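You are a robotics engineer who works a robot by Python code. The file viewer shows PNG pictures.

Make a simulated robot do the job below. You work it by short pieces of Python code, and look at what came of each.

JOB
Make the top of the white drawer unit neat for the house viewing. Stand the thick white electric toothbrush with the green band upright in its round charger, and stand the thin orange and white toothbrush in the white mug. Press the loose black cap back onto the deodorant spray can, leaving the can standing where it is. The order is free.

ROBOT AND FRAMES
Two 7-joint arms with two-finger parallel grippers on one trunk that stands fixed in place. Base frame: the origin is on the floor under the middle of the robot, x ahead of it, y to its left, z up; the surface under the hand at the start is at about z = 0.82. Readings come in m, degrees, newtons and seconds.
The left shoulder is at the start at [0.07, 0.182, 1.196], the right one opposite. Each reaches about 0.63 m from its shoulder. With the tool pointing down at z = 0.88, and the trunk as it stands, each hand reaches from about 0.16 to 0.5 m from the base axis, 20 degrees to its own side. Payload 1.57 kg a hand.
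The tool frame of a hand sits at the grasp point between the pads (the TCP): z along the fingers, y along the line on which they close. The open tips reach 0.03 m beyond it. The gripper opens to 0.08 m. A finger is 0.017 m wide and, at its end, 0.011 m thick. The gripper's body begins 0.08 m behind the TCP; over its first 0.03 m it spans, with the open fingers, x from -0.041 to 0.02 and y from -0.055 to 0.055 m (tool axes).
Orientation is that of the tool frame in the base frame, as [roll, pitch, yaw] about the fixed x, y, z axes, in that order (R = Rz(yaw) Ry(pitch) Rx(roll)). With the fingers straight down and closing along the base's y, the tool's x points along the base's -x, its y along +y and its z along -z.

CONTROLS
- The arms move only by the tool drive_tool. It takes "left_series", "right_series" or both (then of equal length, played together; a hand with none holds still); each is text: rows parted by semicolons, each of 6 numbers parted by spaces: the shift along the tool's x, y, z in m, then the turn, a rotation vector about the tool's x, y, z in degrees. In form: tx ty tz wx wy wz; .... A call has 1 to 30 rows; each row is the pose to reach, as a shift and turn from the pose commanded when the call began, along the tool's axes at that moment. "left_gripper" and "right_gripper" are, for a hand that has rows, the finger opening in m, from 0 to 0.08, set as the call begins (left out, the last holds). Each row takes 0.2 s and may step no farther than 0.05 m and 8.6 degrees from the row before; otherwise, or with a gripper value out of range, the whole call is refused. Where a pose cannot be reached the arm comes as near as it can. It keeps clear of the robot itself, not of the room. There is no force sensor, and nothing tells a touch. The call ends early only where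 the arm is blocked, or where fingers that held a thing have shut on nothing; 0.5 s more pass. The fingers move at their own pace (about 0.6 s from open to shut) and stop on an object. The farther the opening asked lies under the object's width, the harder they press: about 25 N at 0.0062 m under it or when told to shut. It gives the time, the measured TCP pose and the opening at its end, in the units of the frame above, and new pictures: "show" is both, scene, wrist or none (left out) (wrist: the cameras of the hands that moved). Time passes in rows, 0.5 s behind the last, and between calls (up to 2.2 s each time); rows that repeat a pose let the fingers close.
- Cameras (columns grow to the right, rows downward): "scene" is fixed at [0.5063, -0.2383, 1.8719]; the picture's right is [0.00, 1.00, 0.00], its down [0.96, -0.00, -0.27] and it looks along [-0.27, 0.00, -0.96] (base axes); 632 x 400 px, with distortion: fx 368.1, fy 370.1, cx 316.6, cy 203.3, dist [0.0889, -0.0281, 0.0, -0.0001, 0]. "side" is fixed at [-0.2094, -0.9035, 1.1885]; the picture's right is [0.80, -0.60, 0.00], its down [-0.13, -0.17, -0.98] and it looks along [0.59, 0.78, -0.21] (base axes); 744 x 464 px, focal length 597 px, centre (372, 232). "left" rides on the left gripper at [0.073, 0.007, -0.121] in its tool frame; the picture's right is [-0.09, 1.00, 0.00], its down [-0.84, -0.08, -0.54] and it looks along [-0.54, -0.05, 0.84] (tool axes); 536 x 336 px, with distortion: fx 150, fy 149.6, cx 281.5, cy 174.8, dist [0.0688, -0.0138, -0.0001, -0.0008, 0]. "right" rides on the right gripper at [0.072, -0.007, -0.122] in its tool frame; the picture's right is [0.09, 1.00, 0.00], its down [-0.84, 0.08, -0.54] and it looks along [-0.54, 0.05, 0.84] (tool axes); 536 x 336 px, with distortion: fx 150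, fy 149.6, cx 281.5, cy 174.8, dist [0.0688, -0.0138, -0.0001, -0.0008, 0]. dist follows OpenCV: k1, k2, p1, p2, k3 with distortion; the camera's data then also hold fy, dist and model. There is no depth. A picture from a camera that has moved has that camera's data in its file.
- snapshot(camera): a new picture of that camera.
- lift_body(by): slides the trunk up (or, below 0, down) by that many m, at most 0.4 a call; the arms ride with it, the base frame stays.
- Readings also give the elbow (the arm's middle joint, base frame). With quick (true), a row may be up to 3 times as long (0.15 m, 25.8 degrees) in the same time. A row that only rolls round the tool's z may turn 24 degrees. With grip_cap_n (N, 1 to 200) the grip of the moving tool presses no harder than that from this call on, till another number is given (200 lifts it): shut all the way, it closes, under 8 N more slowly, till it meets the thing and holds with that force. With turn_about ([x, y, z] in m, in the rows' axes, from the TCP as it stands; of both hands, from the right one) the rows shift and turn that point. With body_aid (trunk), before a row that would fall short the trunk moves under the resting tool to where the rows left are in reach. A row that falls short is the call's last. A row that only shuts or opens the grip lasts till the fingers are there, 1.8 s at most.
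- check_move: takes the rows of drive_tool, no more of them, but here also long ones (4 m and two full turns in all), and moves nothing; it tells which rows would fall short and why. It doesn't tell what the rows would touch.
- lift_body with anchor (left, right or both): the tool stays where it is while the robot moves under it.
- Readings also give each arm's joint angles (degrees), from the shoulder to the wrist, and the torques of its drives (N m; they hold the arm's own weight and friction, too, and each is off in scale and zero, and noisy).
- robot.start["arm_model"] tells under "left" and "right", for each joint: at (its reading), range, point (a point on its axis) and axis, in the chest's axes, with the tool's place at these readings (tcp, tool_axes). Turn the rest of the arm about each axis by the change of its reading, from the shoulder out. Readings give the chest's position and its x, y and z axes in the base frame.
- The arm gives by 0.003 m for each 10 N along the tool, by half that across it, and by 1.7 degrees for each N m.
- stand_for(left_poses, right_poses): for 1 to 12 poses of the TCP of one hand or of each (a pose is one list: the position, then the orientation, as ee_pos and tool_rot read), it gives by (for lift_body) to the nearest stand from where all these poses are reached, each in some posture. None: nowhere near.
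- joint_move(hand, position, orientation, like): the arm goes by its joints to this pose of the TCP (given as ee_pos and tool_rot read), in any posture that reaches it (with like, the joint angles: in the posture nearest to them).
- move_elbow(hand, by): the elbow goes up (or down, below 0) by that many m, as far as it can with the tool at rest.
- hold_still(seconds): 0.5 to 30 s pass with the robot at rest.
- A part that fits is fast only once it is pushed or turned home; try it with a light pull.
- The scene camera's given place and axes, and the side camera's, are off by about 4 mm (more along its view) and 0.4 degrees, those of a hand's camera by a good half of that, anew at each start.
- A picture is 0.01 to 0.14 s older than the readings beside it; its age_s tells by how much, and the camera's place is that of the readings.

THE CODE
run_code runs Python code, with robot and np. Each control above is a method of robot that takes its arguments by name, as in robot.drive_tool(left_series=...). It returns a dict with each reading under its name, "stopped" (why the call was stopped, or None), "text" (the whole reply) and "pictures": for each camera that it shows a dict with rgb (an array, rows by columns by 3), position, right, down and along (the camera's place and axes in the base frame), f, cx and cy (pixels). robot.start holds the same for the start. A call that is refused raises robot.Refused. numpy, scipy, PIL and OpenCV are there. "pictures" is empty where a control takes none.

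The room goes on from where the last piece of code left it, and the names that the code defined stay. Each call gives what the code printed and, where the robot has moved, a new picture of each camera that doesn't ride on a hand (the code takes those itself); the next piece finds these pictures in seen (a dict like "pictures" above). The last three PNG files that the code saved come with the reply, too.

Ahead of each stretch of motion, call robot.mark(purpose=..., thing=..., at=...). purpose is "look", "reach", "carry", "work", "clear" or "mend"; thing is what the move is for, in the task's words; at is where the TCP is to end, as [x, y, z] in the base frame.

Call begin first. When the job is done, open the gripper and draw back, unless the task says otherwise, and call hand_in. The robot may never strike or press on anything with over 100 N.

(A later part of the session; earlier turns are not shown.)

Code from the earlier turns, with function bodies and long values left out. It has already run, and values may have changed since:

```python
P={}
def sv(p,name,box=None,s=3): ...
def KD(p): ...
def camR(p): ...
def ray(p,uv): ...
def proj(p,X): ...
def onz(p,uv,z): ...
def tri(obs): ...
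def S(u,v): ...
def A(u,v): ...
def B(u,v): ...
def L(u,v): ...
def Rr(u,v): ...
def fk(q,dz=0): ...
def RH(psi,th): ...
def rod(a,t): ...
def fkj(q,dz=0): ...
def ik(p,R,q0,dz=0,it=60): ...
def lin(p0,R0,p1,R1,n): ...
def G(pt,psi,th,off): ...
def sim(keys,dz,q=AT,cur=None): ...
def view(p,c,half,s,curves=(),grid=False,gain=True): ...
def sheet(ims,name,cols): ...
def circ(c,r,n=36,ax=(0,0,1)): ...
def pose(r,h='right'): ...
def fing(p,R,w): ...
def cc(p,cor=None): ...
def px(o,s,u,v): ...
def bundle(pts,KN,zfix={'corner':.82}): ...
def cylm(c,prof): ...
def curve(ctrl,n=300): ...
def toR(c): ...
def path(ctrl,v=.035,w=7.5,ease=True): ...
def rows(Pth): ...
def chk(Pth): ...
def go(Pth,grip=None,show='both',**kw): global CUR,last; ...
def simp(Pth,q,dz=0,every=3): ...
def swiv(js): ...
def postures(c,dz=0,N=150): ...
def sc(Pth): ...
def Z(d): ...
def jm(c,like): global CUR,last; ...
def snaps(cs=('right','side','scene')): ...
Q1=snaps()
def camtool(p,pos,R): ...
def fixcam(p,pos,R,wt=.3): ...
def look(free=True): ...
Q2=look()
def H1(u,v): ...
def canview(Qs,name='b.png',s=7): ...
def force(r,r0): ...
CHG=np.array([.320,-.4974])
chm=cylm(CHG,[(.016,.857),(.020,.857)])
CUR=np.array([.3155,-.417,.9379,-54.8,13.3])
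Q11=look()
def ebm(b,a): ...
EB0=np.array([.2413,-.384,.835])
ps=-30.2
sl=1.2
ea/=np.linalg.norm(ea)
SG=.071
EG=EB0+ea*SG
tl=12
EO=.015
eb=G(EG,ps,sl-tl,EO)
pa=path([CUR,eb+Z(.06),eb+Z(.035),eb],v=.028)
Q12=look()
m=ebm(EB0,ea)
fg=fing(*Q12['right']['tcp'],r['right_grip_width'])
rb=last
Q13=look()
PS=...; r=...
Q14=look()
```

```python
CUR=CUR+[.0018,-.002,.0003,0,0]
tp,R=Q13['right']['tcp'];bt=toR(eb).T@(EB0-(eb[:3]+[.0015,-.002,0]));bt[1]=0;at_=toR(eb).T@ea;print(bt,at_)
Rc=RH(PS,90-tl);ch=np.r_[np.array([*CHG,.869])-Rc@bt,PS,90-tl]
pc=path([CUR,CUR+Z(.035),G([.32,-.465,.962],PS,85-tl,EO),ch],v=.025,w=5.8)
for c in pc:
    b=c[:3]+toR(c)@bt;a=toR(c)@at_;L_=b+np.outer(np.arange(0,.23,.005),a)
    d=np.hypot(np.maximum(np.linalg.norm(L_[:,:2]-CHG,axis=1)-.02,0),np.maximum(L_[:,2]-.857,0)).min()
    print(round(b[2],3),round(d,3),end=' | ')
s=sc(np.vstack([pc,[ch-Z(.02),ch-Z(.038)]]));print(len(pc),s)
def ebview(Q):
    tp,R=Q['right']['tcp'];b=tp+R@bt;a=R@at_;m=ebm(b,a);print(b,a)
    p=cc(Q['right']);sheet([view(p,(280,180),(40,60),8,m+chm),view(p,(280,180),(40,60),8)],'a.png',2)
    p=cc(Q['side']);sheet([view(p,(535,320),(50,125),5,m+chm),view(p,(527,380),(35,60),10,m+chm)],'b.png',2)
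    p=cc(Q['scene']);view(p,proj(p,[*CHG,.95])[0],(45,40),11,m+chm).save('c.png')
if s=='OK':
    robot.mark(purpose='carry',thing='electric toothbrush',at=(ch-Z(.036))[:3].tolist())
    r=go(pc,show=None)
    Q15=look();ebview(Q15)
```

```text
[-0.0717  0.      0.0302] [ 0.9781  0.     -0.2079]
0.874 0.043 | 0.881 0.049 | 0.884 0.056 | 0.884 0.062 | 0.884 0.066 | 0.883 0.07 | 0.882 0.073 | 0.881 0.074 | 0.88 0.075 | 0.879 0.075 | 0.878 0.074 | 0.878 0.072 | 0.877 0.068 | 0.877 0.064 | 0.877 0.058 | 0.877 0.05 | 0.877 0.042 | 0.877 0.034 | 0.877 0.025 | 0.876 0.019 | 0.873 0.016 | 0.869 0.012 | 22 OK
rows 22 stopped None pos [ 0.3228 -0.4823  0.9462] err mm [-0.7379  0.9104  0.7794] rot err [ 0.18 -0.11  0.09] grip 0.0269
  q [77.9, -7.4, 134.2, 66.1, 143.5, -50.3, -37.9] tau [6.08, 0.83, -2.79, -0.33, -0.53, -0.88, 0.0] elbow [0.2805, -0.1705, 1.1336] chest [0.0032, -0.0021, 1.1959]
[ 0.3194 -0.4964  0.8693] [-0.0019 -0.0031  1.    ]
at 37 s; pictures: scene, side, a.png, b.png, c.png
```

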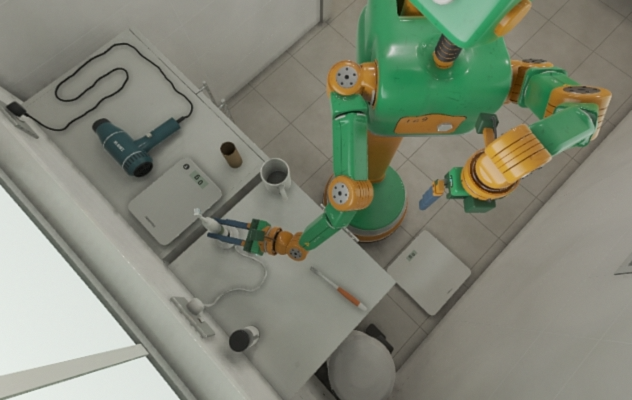

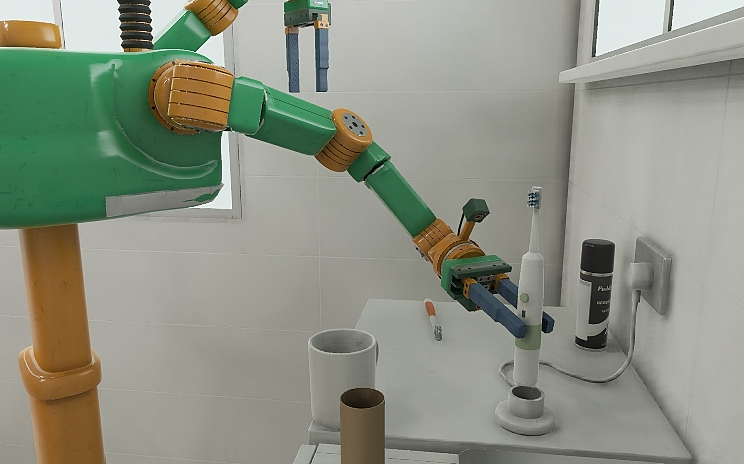

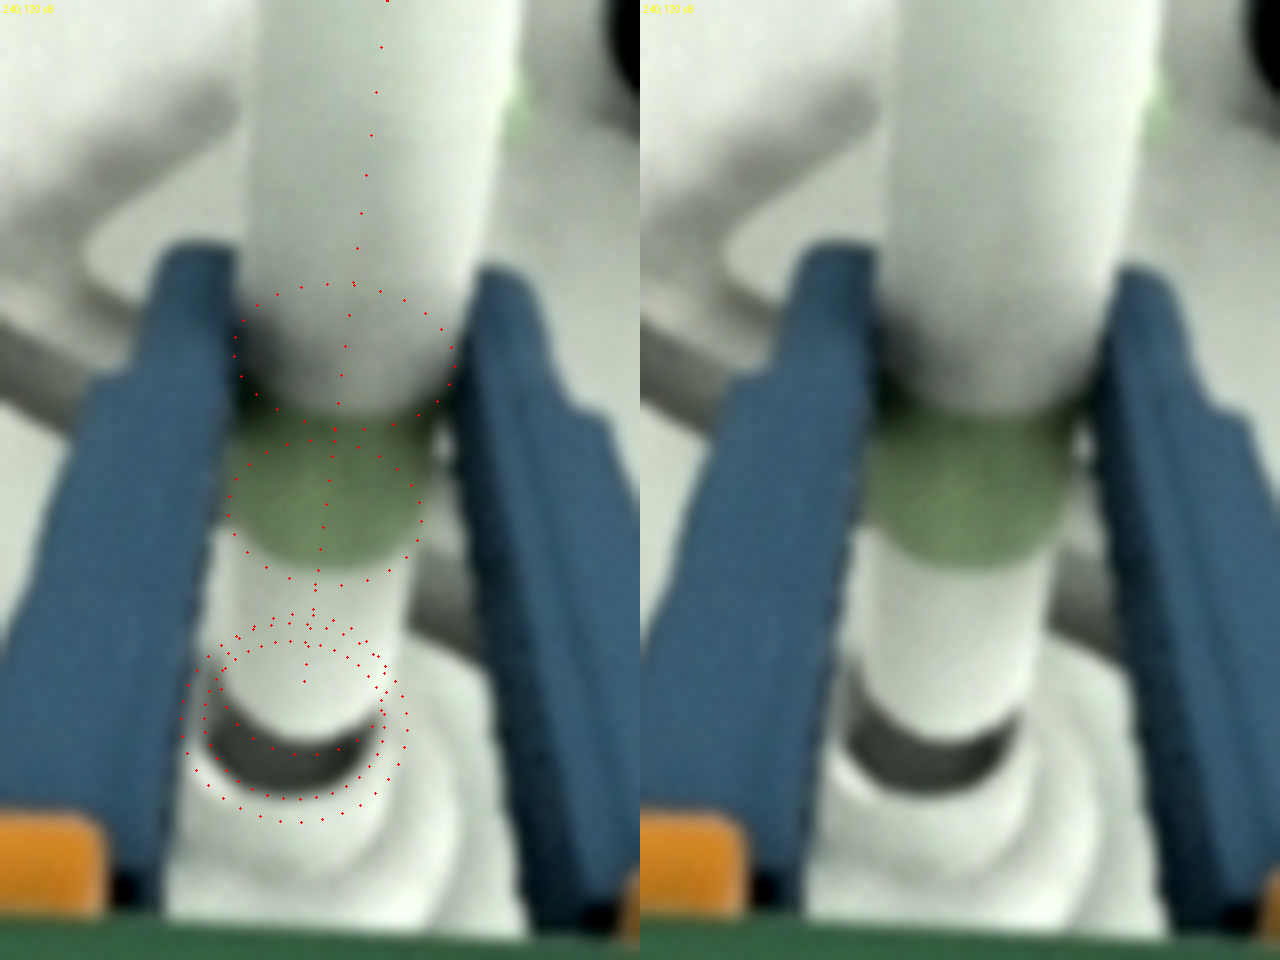

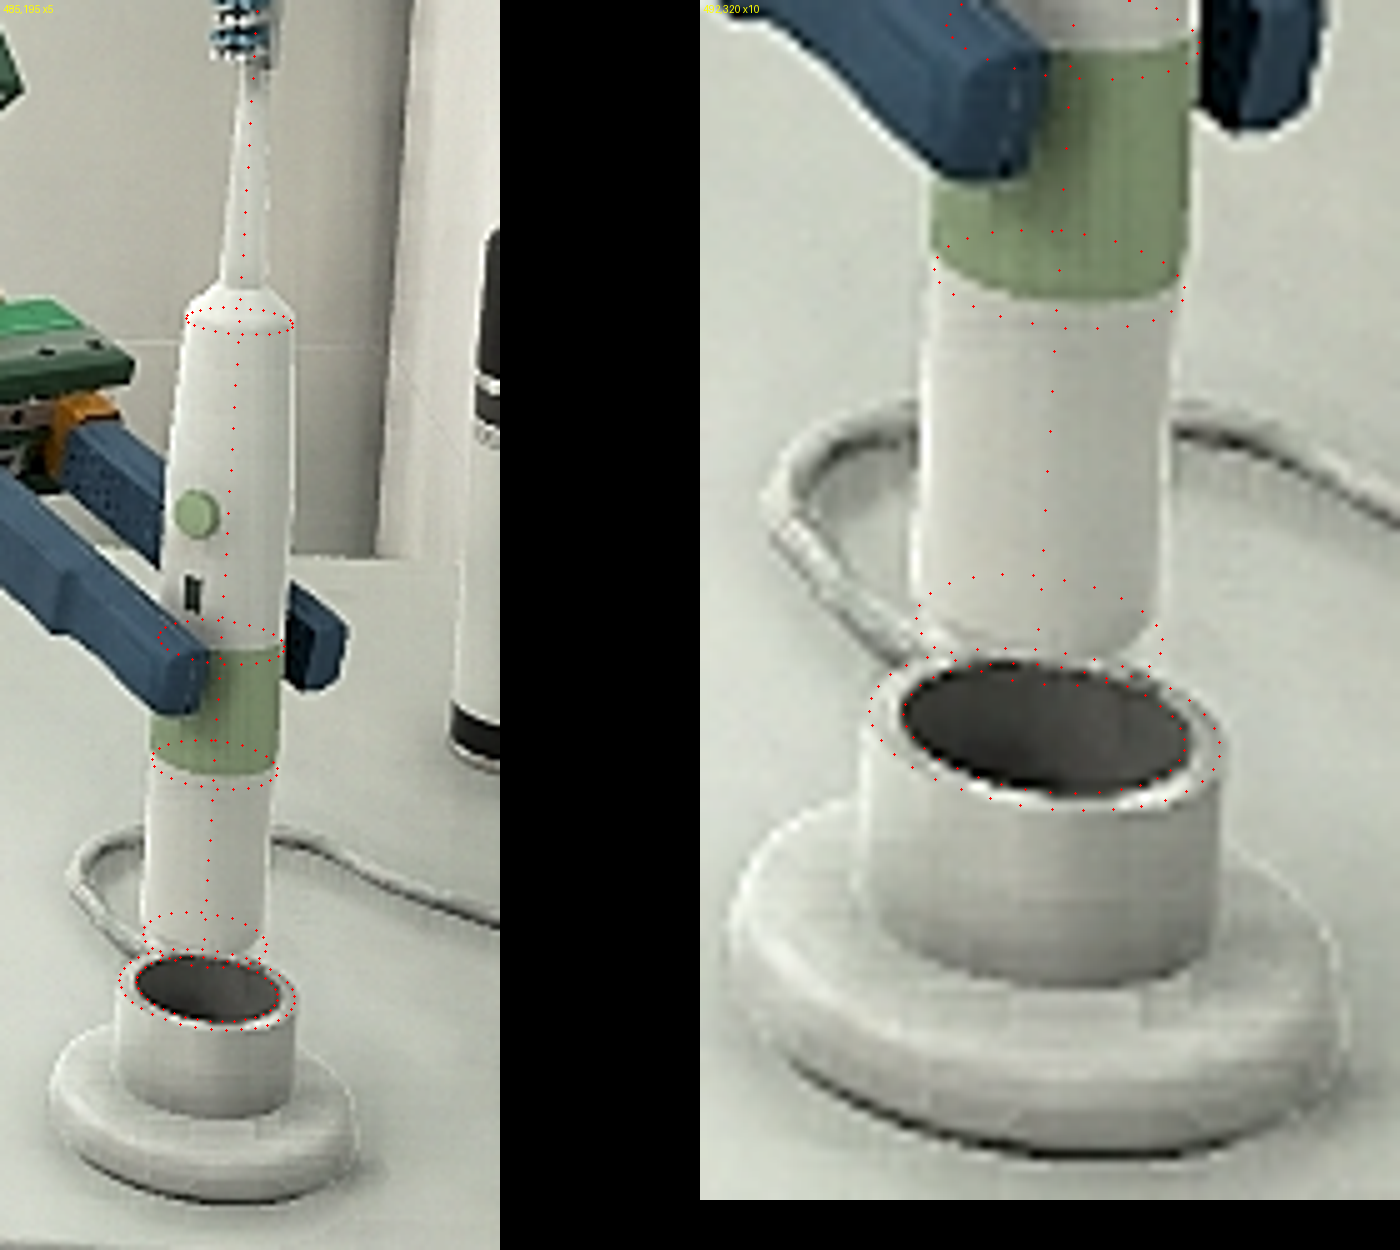

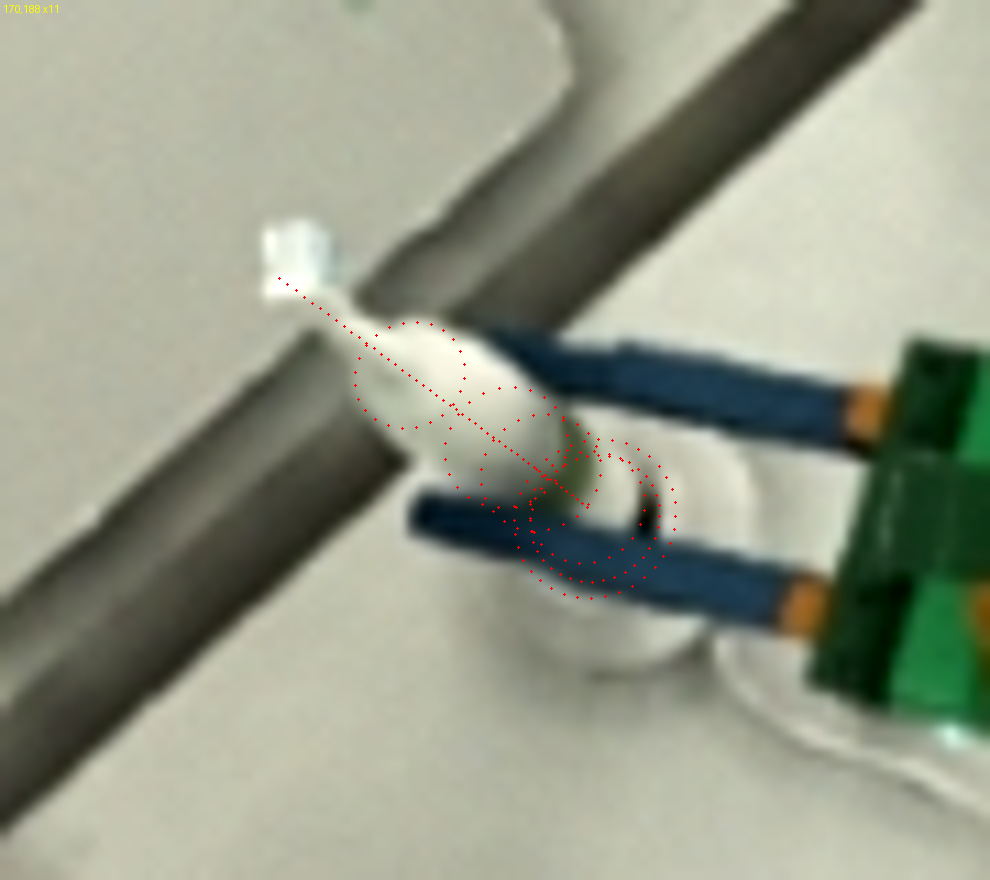

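```python
rb=last;d=np.array([.0013,-.0012,0,0,0])
t=CUR+d+Z(-.026)
r=go(path([CUR,CUR+d+Z(-.004),CUR+d+Z(-.012),t],v=.007),show=None);print(force(r,rb))
bt=bt+at_*.003
Q16=look();ebview(Q16)
```

```text
rows 6 stopped None pos [ 0.3253 -0.4831  0.9197] err mm [0.4621 1.3104 0.2794] rot err [ 0.19 -0.07  0.1 ] grip 0.0269
  q [71.6, -3.5, 135.4, 54.9, 144.5, -54.9, -38.5] tau [6.67, 0.73, -2.58, 0.06, -0.64, -0.79, 0.04] elbow [0.2698, -0.182, 1.1131] chest [0.0033, -0.002, 1.1959]
[-0.3  1.   1. ]
[ 0.3213 -0.4978  0.8464] [-0.0012 -0.0033  1.    ]
at 39 s; pictures: scene, side, a.png, b.png, c.png
```

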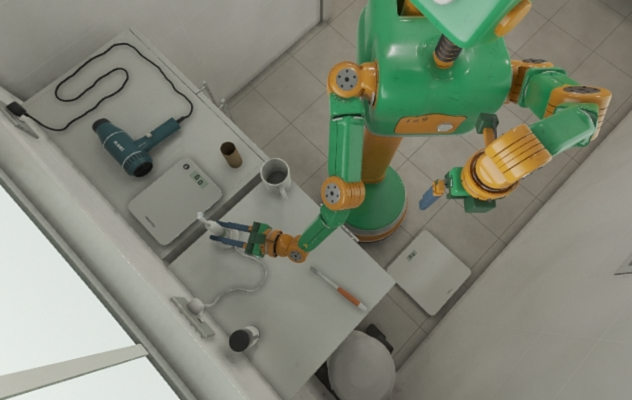

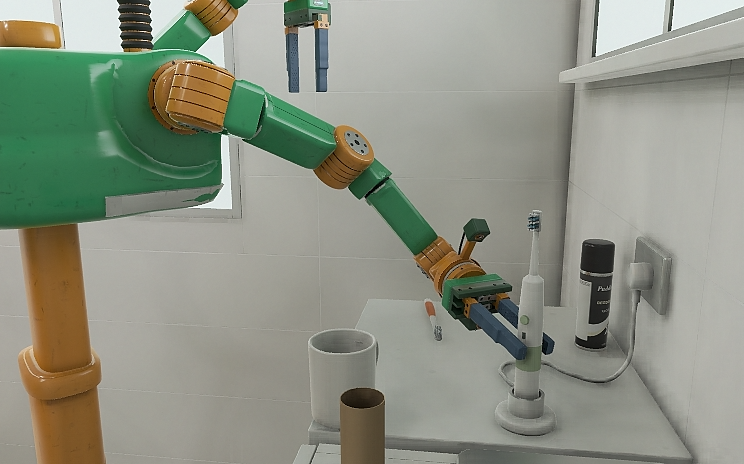

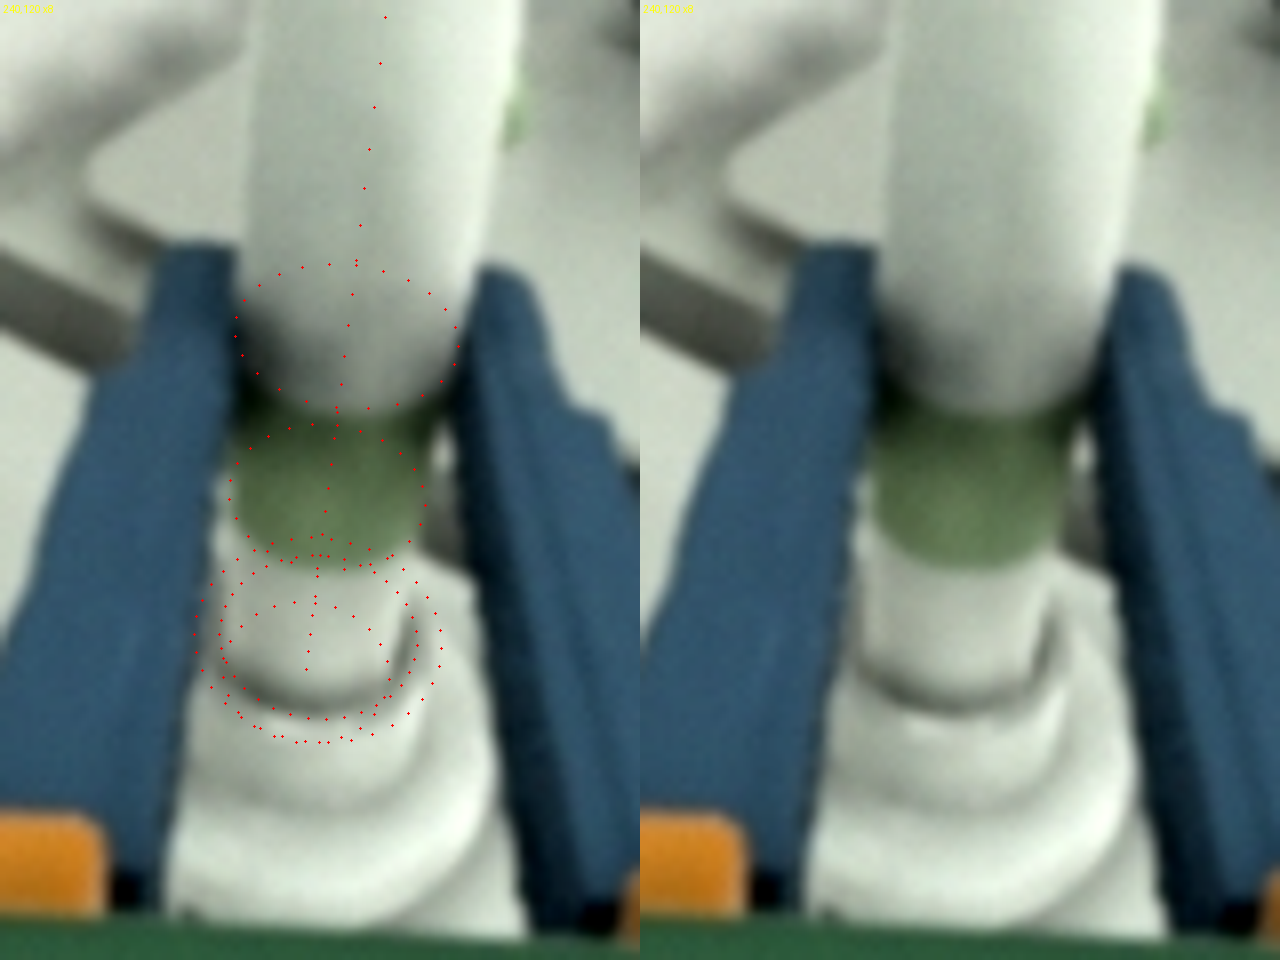

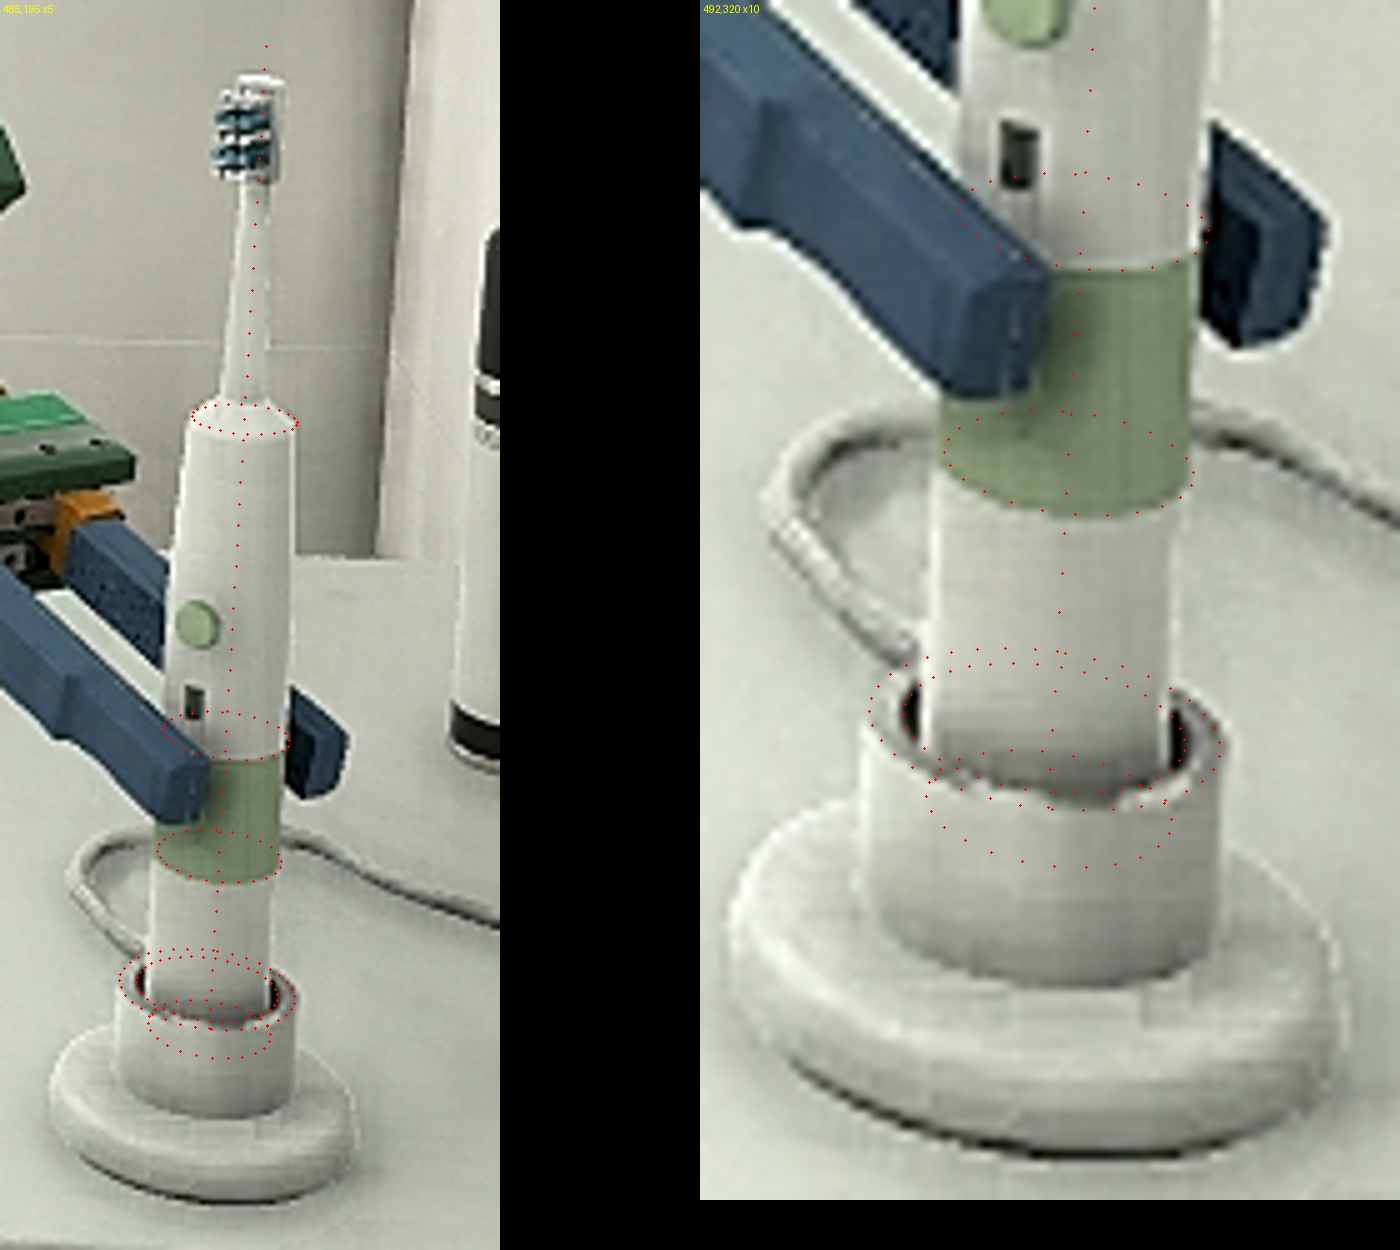

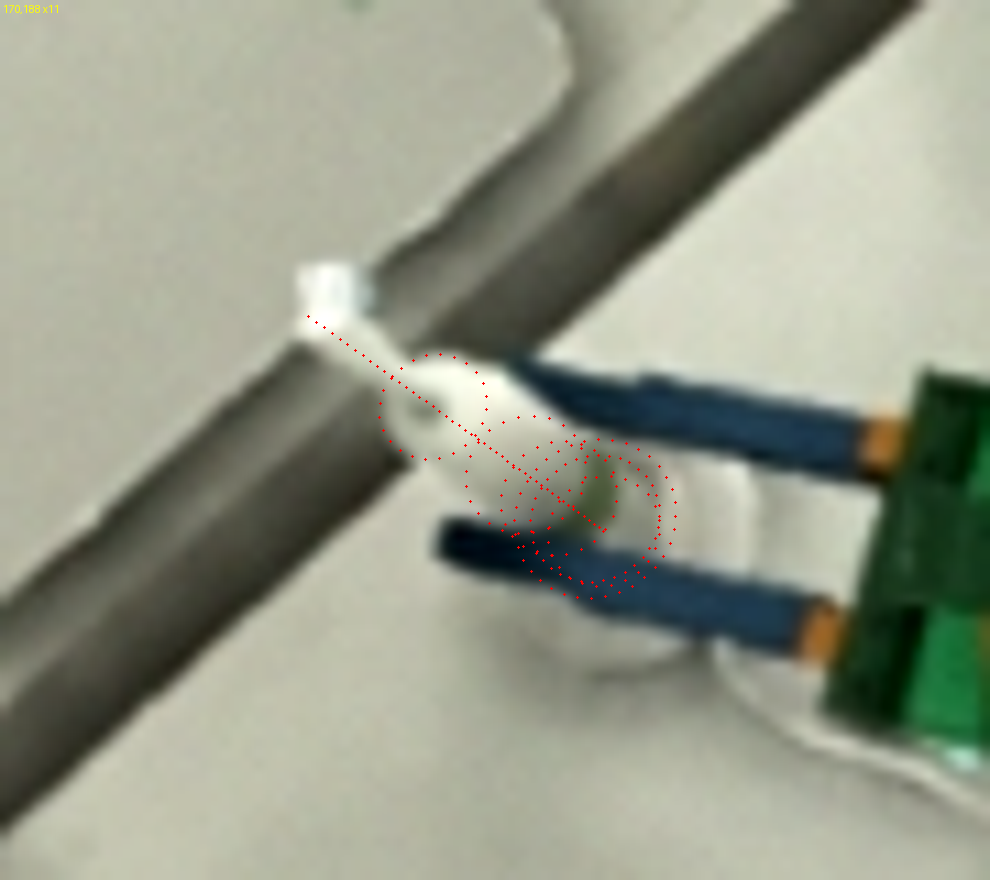

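```python
rb=last;t=CUR+Z(-.015)
pp=path([CUR,t],v=.006);print(sc(pp))
r=go(pp,show=None);print(force(r,rb))
Q17=look();ebview(Q17)
```

```text
OK
rows 5 stopped None pos [ 0.3246 -0.4828  0.9084] err mm [-0.2379  1.6104  3.9794] rot err [-0.87 -0.14  0.06] grip 0.0269
  q [67.2, -0.9, 135.9, 46.6, 144.9, -59.0, -39.0] tau [3.11, -0.79, 2.07, -0.54, 1.36, 1.23, -0.1] elbow [0.2676, -0.195, 1.0964] chest [0.0015, 0.0011, 1.1969]
[ -0.9   1.  -14.3]
[ 0.3208 -0.4986  0.8342] [-0.0025  0.0151  0.9999]
at 40 s; pictures: scene, side, a.png, b.png, c.png
```

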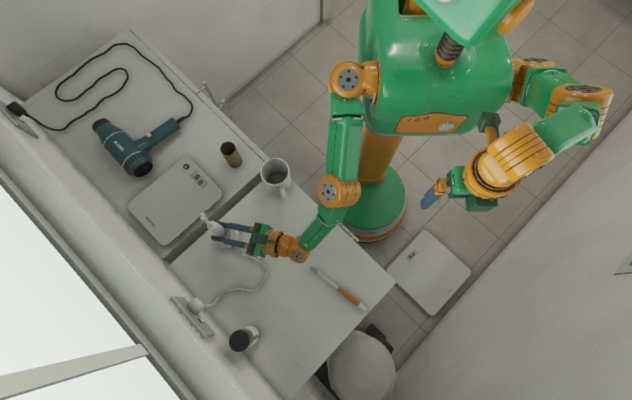

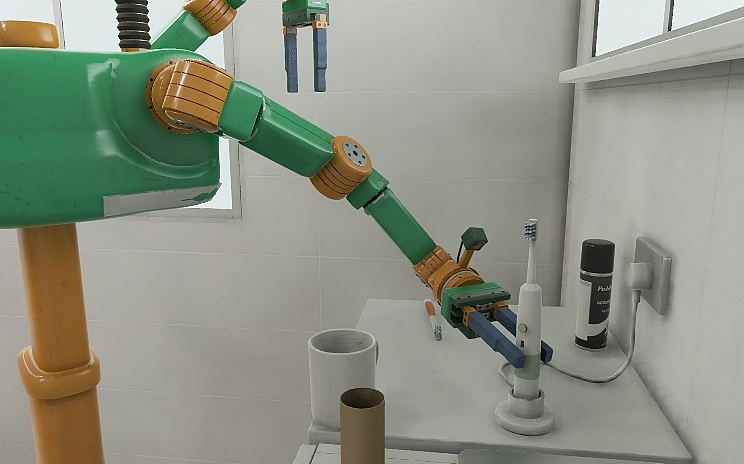

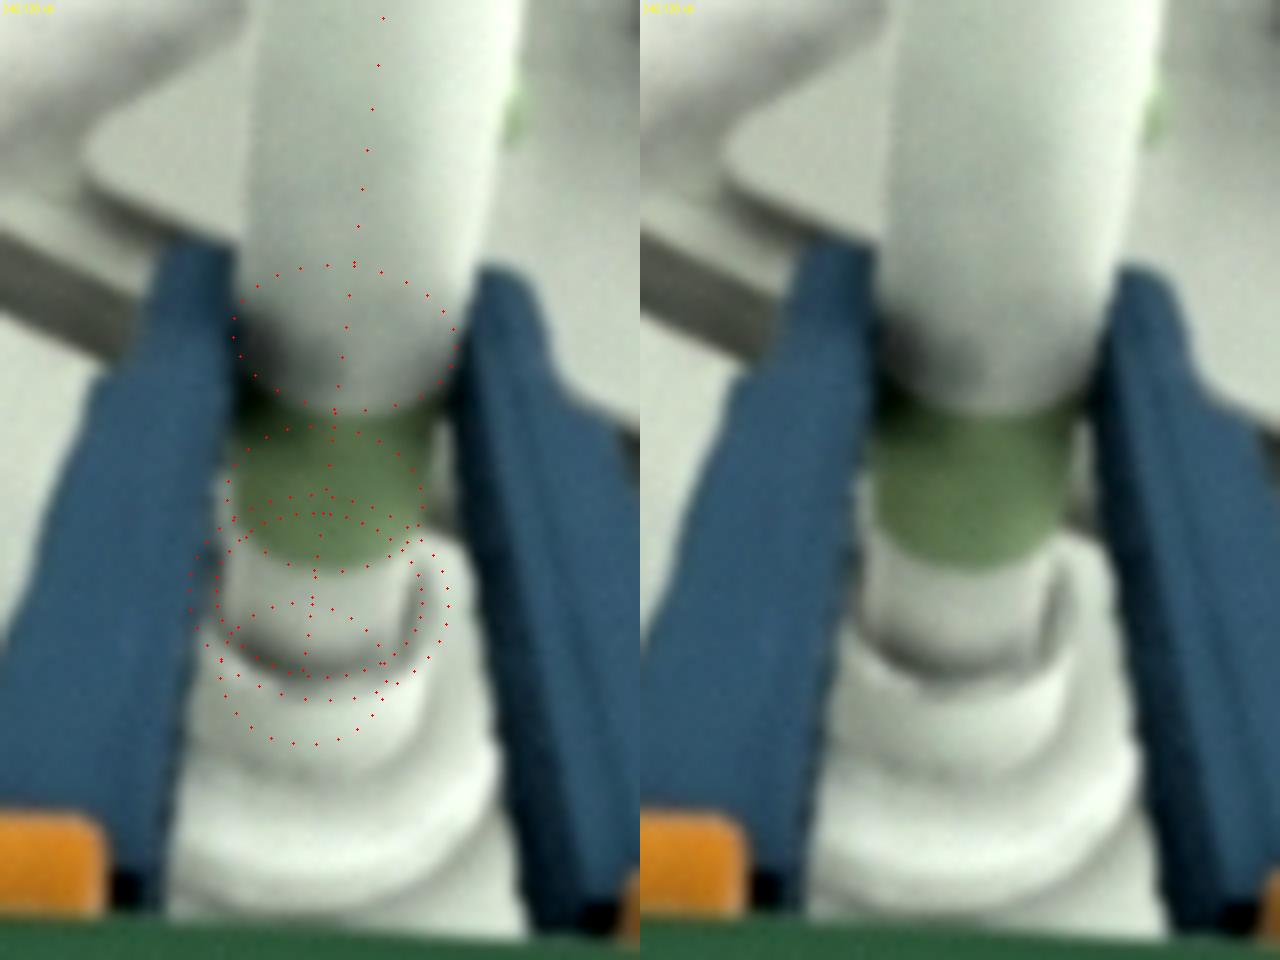

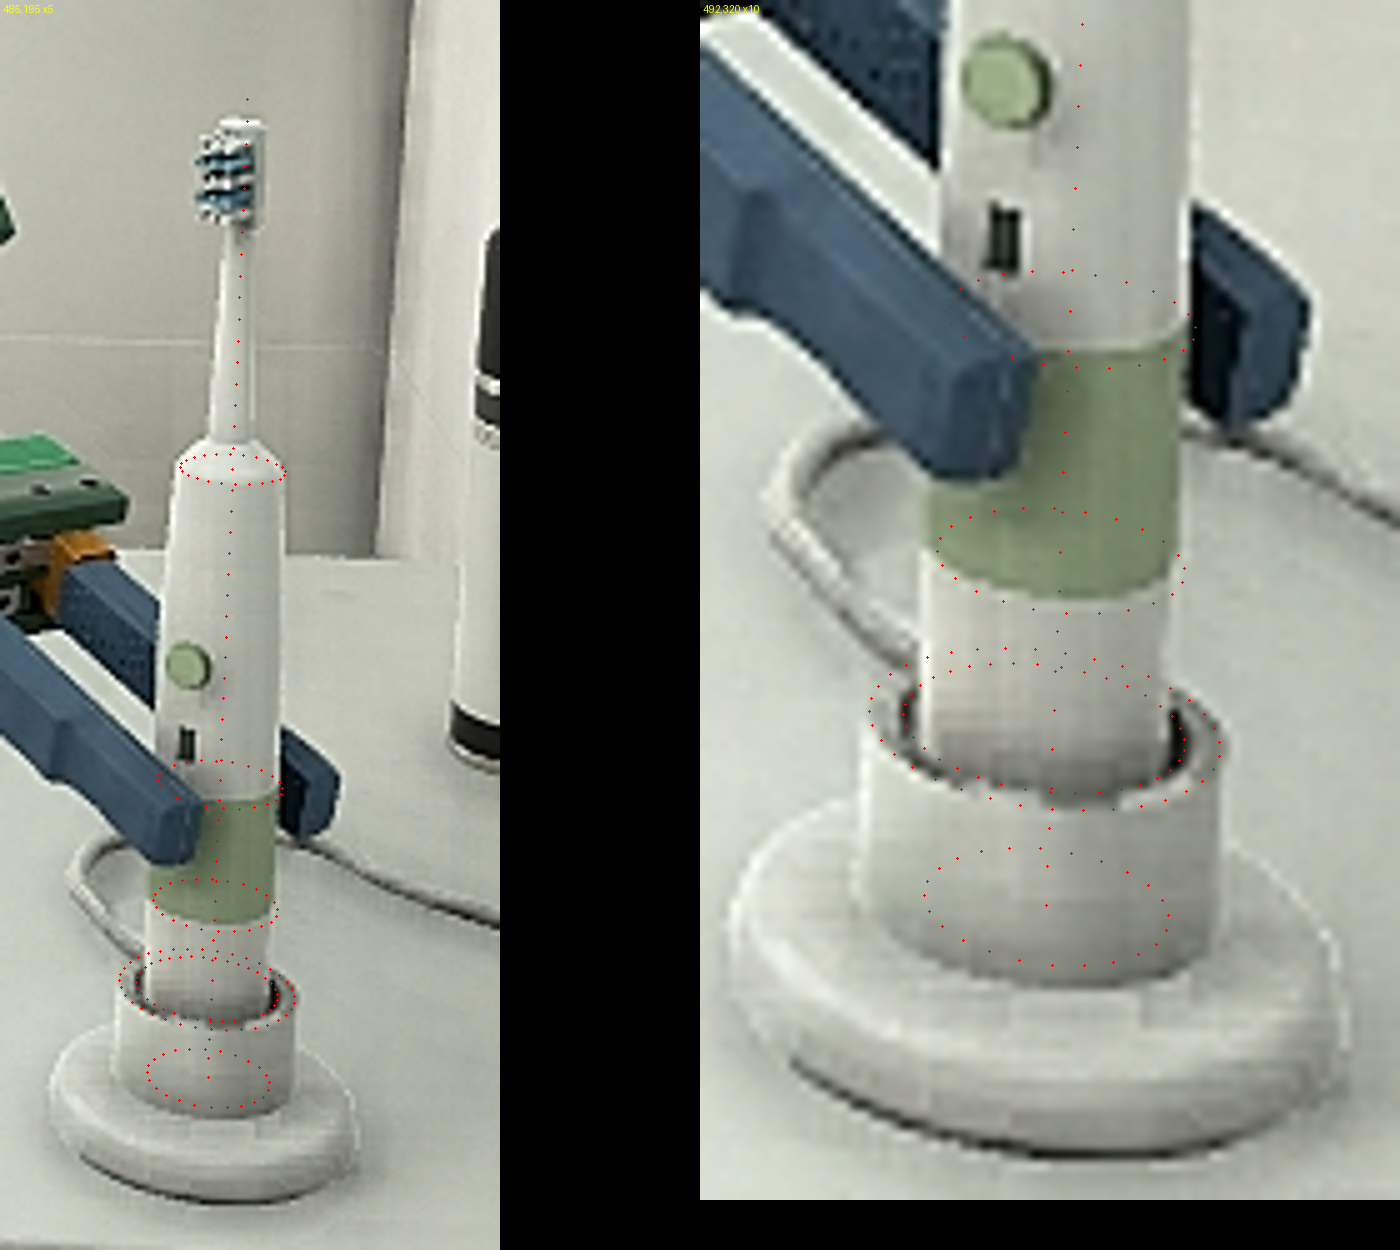

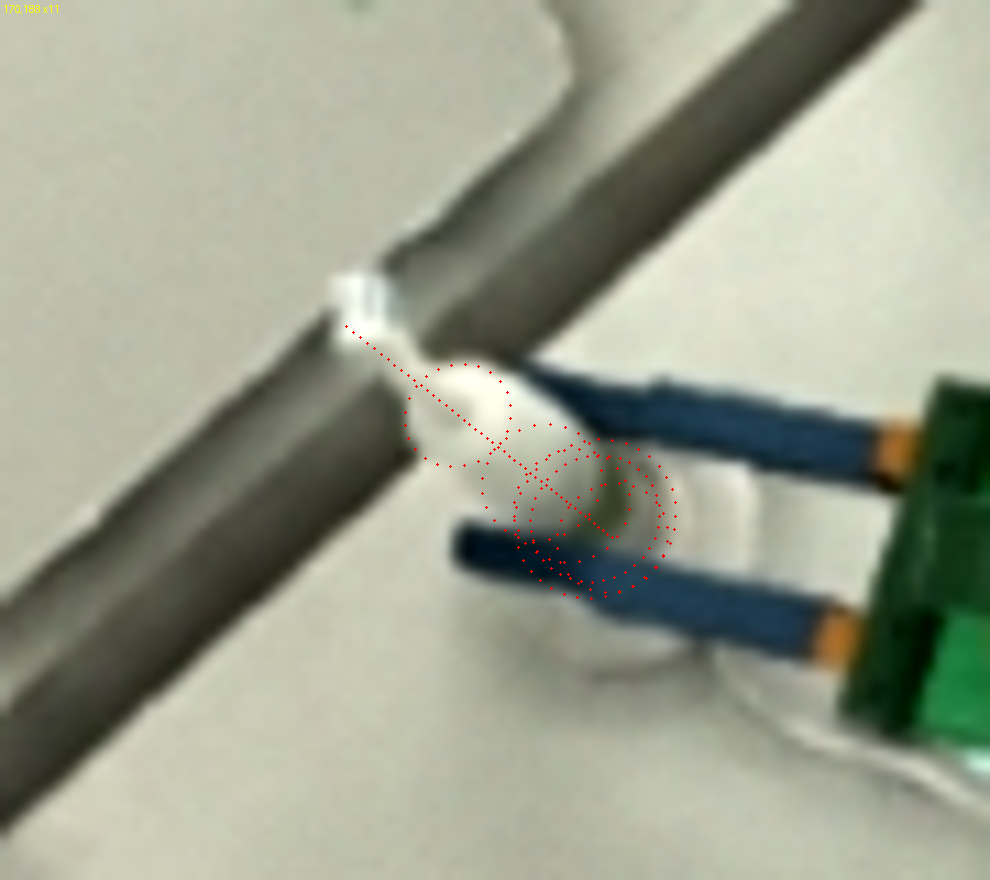

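```python
t=CUR+Z(.0042)
robot.mark(purpose='clear',thing='electric toothbrush',at=(t[:3]-toR(t)[:,2]*.06).tolist())
r=go(np.array([t]),show=None);print(force(r,rb))
r=go(np.array([CUR]),grip=.046,show=None)
Q18=look()
view(cc(Q18['side']),(535,325),(70,125),4,chm).save('c.png')
OE=np.array([.5164,-.1085,.8275]);OH=np.array([.4068,-.2571,.826]);oa=(OH-OE)/np.linalg.norm(OH-OE)
def orm(b,a): return [circ(b+a*s,rr,16,a) for s,rr in [(.024,.006),(.06,.007),(.093,.0055)]]+[np.array([b+a*s for s in np.arange(0,.186,.005)])]
m=orm(OE,oa);mid=OE+oa*.09
sheet([view(cc(p),proj(cc(p),mid)[0],h,s,m) for p,h,s in [(Q1['right'],(70,35),5),(Q2['right'],(88,44),4),(Q11['right'],(70,35),5),(P['side'],(44,25),8)]],'a.png',2)
MUG=np.array([.1565,-.3555]);mm=cylm(MUG,[(.0405,.916),(.0365,.916),(.034,.828)])
sheet([view(cc(p),proj(cc(p),[*MUG,.88])[0],h,s,mm) for p,h,s in [(P['right'],(30,30),10),(Q18['scene'],(25,25),12),(Q18['side'],(60,60),5),(P['left'],(50,50),6)]],'b.png',2)
```

```text
rows 1 stopped None pos [ 0.3246 -0.4841  0.9096] err mm [-0.2379  0.3104  0.9794] rot err [-0.16 -0.22  0.07] grip 0.0269
  q [68.6, -1.8, 135.9, 49.6, 144.8, -57.3, -38.5] tau [4.87, 0.41, -1.29, -0.28, 0.0, -0.31, -0.03] elbow [0.2691, -0.1891, 1.0992] chest [0.0031, -0.0011, 1.1961]
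[-0.5 -0.3 -5.2]
rows 1 stopped None pos [ 0.3257 -0.483   0.9081] err mm [ 0.8621  1.4104 -0.5206] rot err [-0.04 -0.14 -0.02] grip 0.046
  q [68.3, -1.7, 135.9, 49.1, 144.8, -57.6, -38.7] tau [6.39, 0.43, -2.12, -0.17, -0.48, -0.57, 0.06] elbow [0.269, -0.193, 1.0995] chest [0.0036, -0.0023, 1.1964]
at 41 s; pictures: scene, side, c.png, a.png, b.png
```

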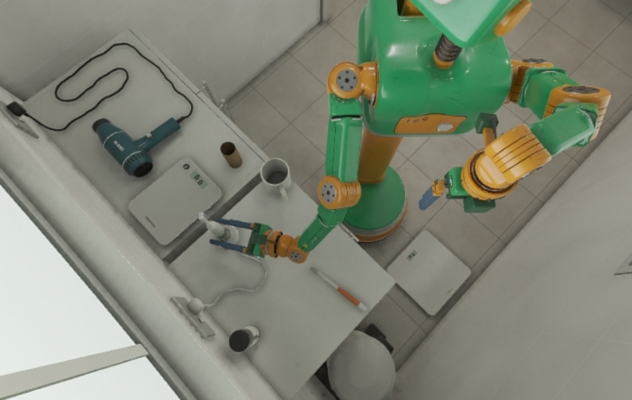

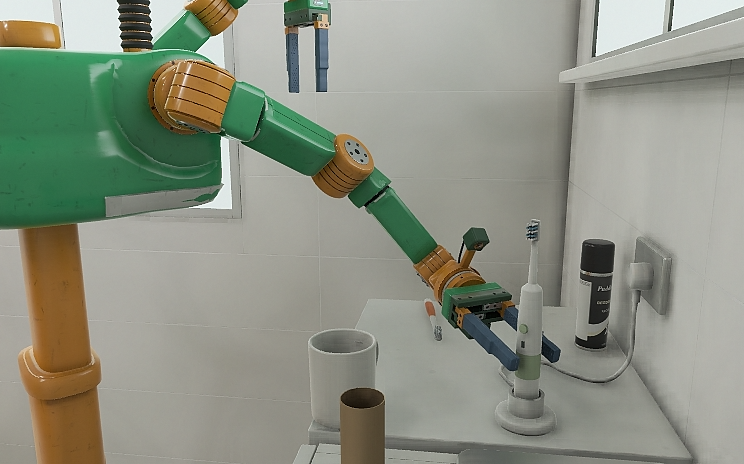

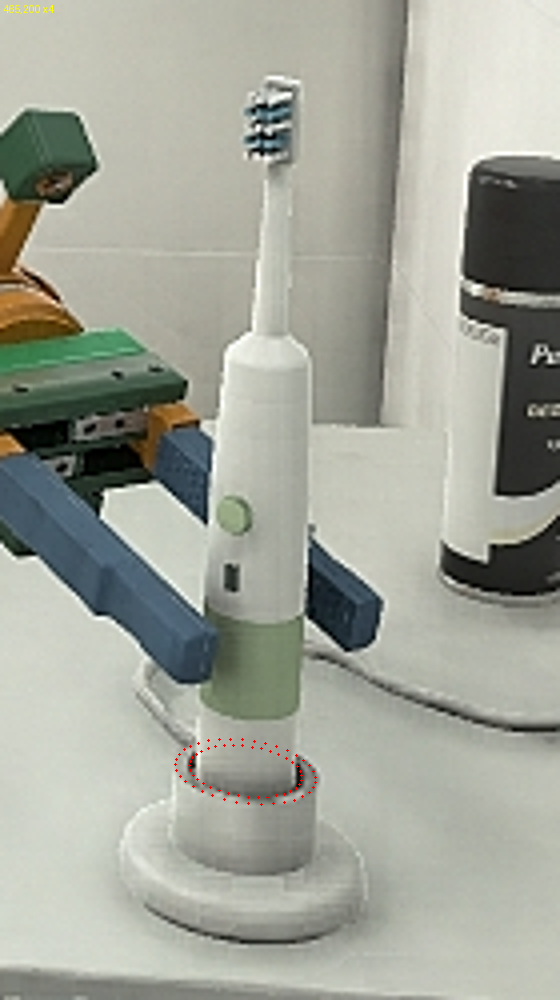

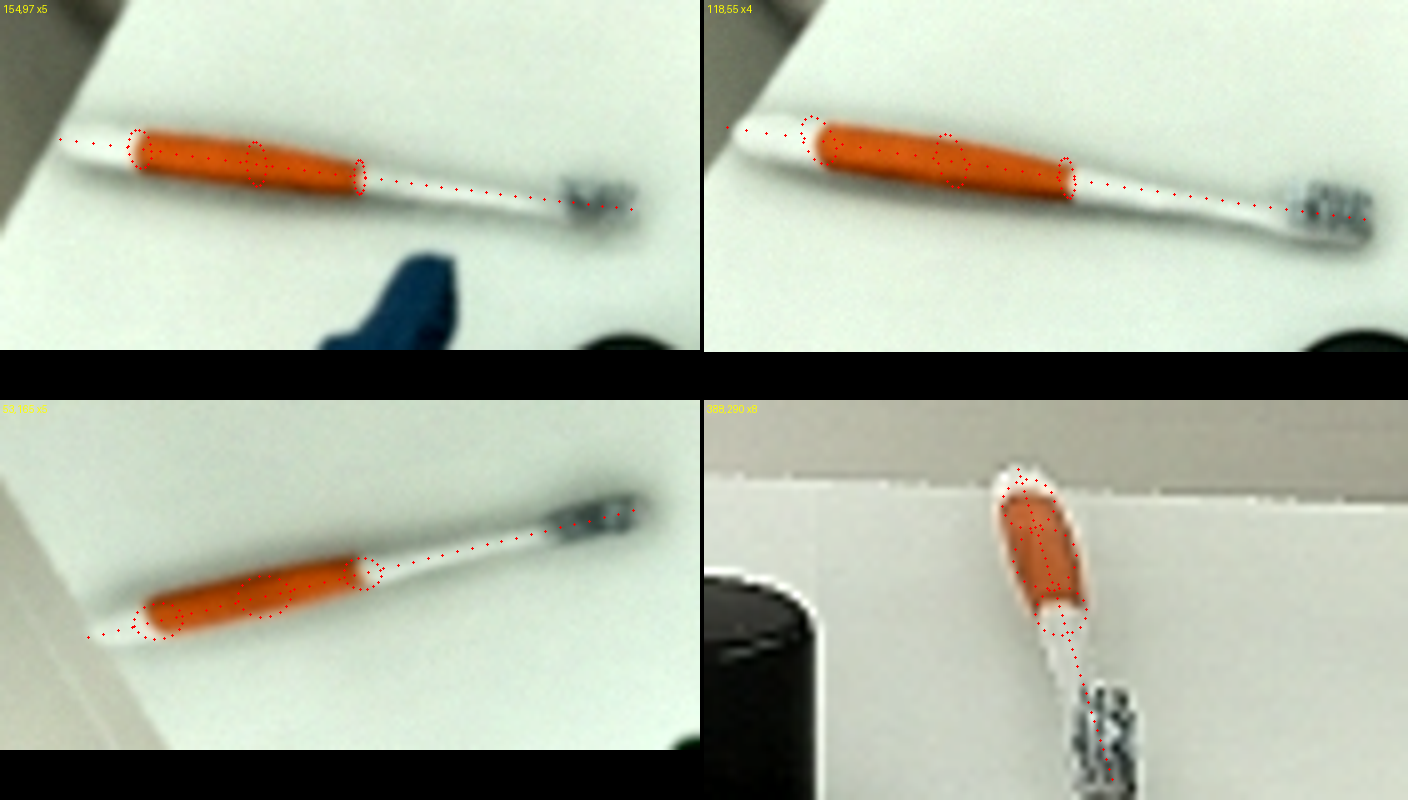

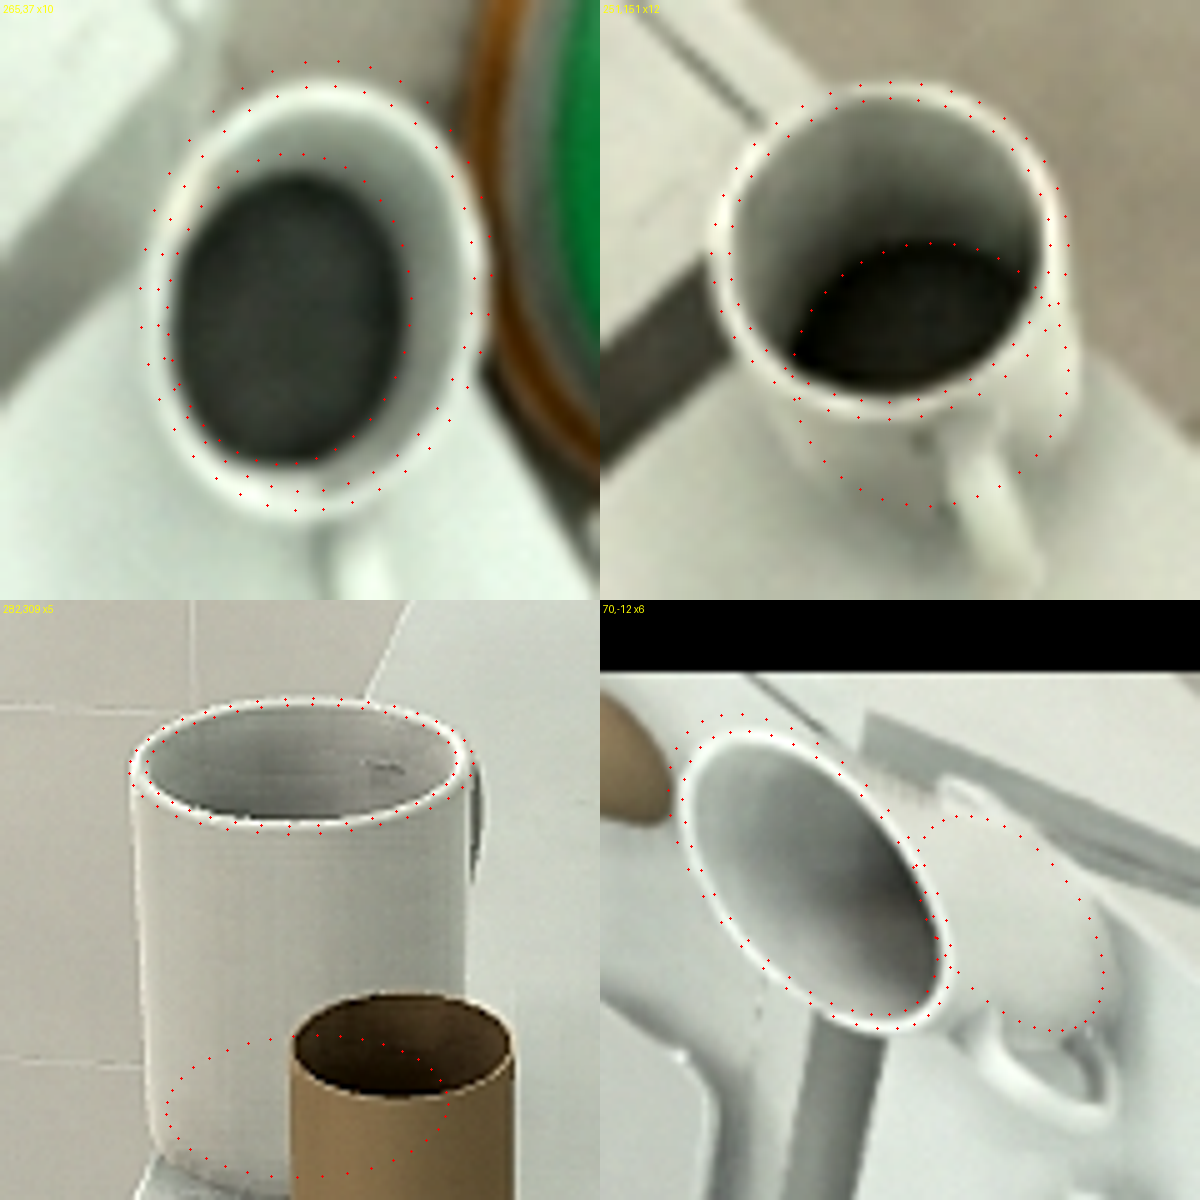

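```python
OE=np.array([.5158,-.109,.827]);oa=np.array([np.cos(np.radians(-126.5)),np.sin(np.radians(-126.5)),0]);MUG=np.array([.157,-.3555])
SO=.078;OG=OE+oa*SO
def orgrasp(tau):
    t=np.radians(tau);off=(.8205+.0285*np.cos(t)+.0085*np.sin(t)-OG[2])/np.cos(t)
    return G(OG,-126.5,-tau,off),off
def mugpose(psi,tau,lam,off,zf,uf):
    h=np.array([np.cos(np.radians(psi)),np.sin(np.radians(psi)),0]);a=h*np.sin(np.radians(lam))+np.array([0,0,np.cos(np.radians(lam))])
    return G(np.array([*MUG,zf])+h*uf+a*SO,psi,90-tau-lam,off)
bk=CUR.copy();bk[:3]-=toR(CUR)[:,2]*.085;bk[4]-=8
for tau in [15,22]:
    og,off=orgrasp(tau);opre=og+Z(.04)
    for mid in [(bk+opre)/2+Z(.02),(bk+opre)/2+[0,-.04,.04,0,-10],(bk+opre)/2+[0,-.04,.04,30,0],(bk+opre)/2+[0,-.04,.04,-20,0]]:
        pa=path([CUR,bk,mid,opre])
        print(tau,round(off,4),len(pa),sc(np.vstack([pa,[og]])))
```

```text
15 0.024 16 row 6: joint 3, 5 at its end (1 is at the shoulder) n=12
15 0.024 16 row 6: joint 3, 5 at its end (1 is at the shoulder) n=12
15 0.024 17 row 7: joint 3, 5 at its end (1 is at the shoulder) n=12
15 0.024 16 row 6: joint 3, 5 at its end (1 is at the shoulder) n=12
22 0.0249 17 row 6: joint 3, 5 at its end (1 is at the shoulder) n=13
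22 0.0249 16 row 6: joint 3, 5 at its end (1 is at the shoulder) n=12
22 0.0249 18 row 7: joint 3, 5 at its end (1 is at the shoulder) n=13
22 0.0249 17 row 6: joint 3, 5 at its end (1 is at the shoulder) n=13
at 41 s; pictures: scene, side
```

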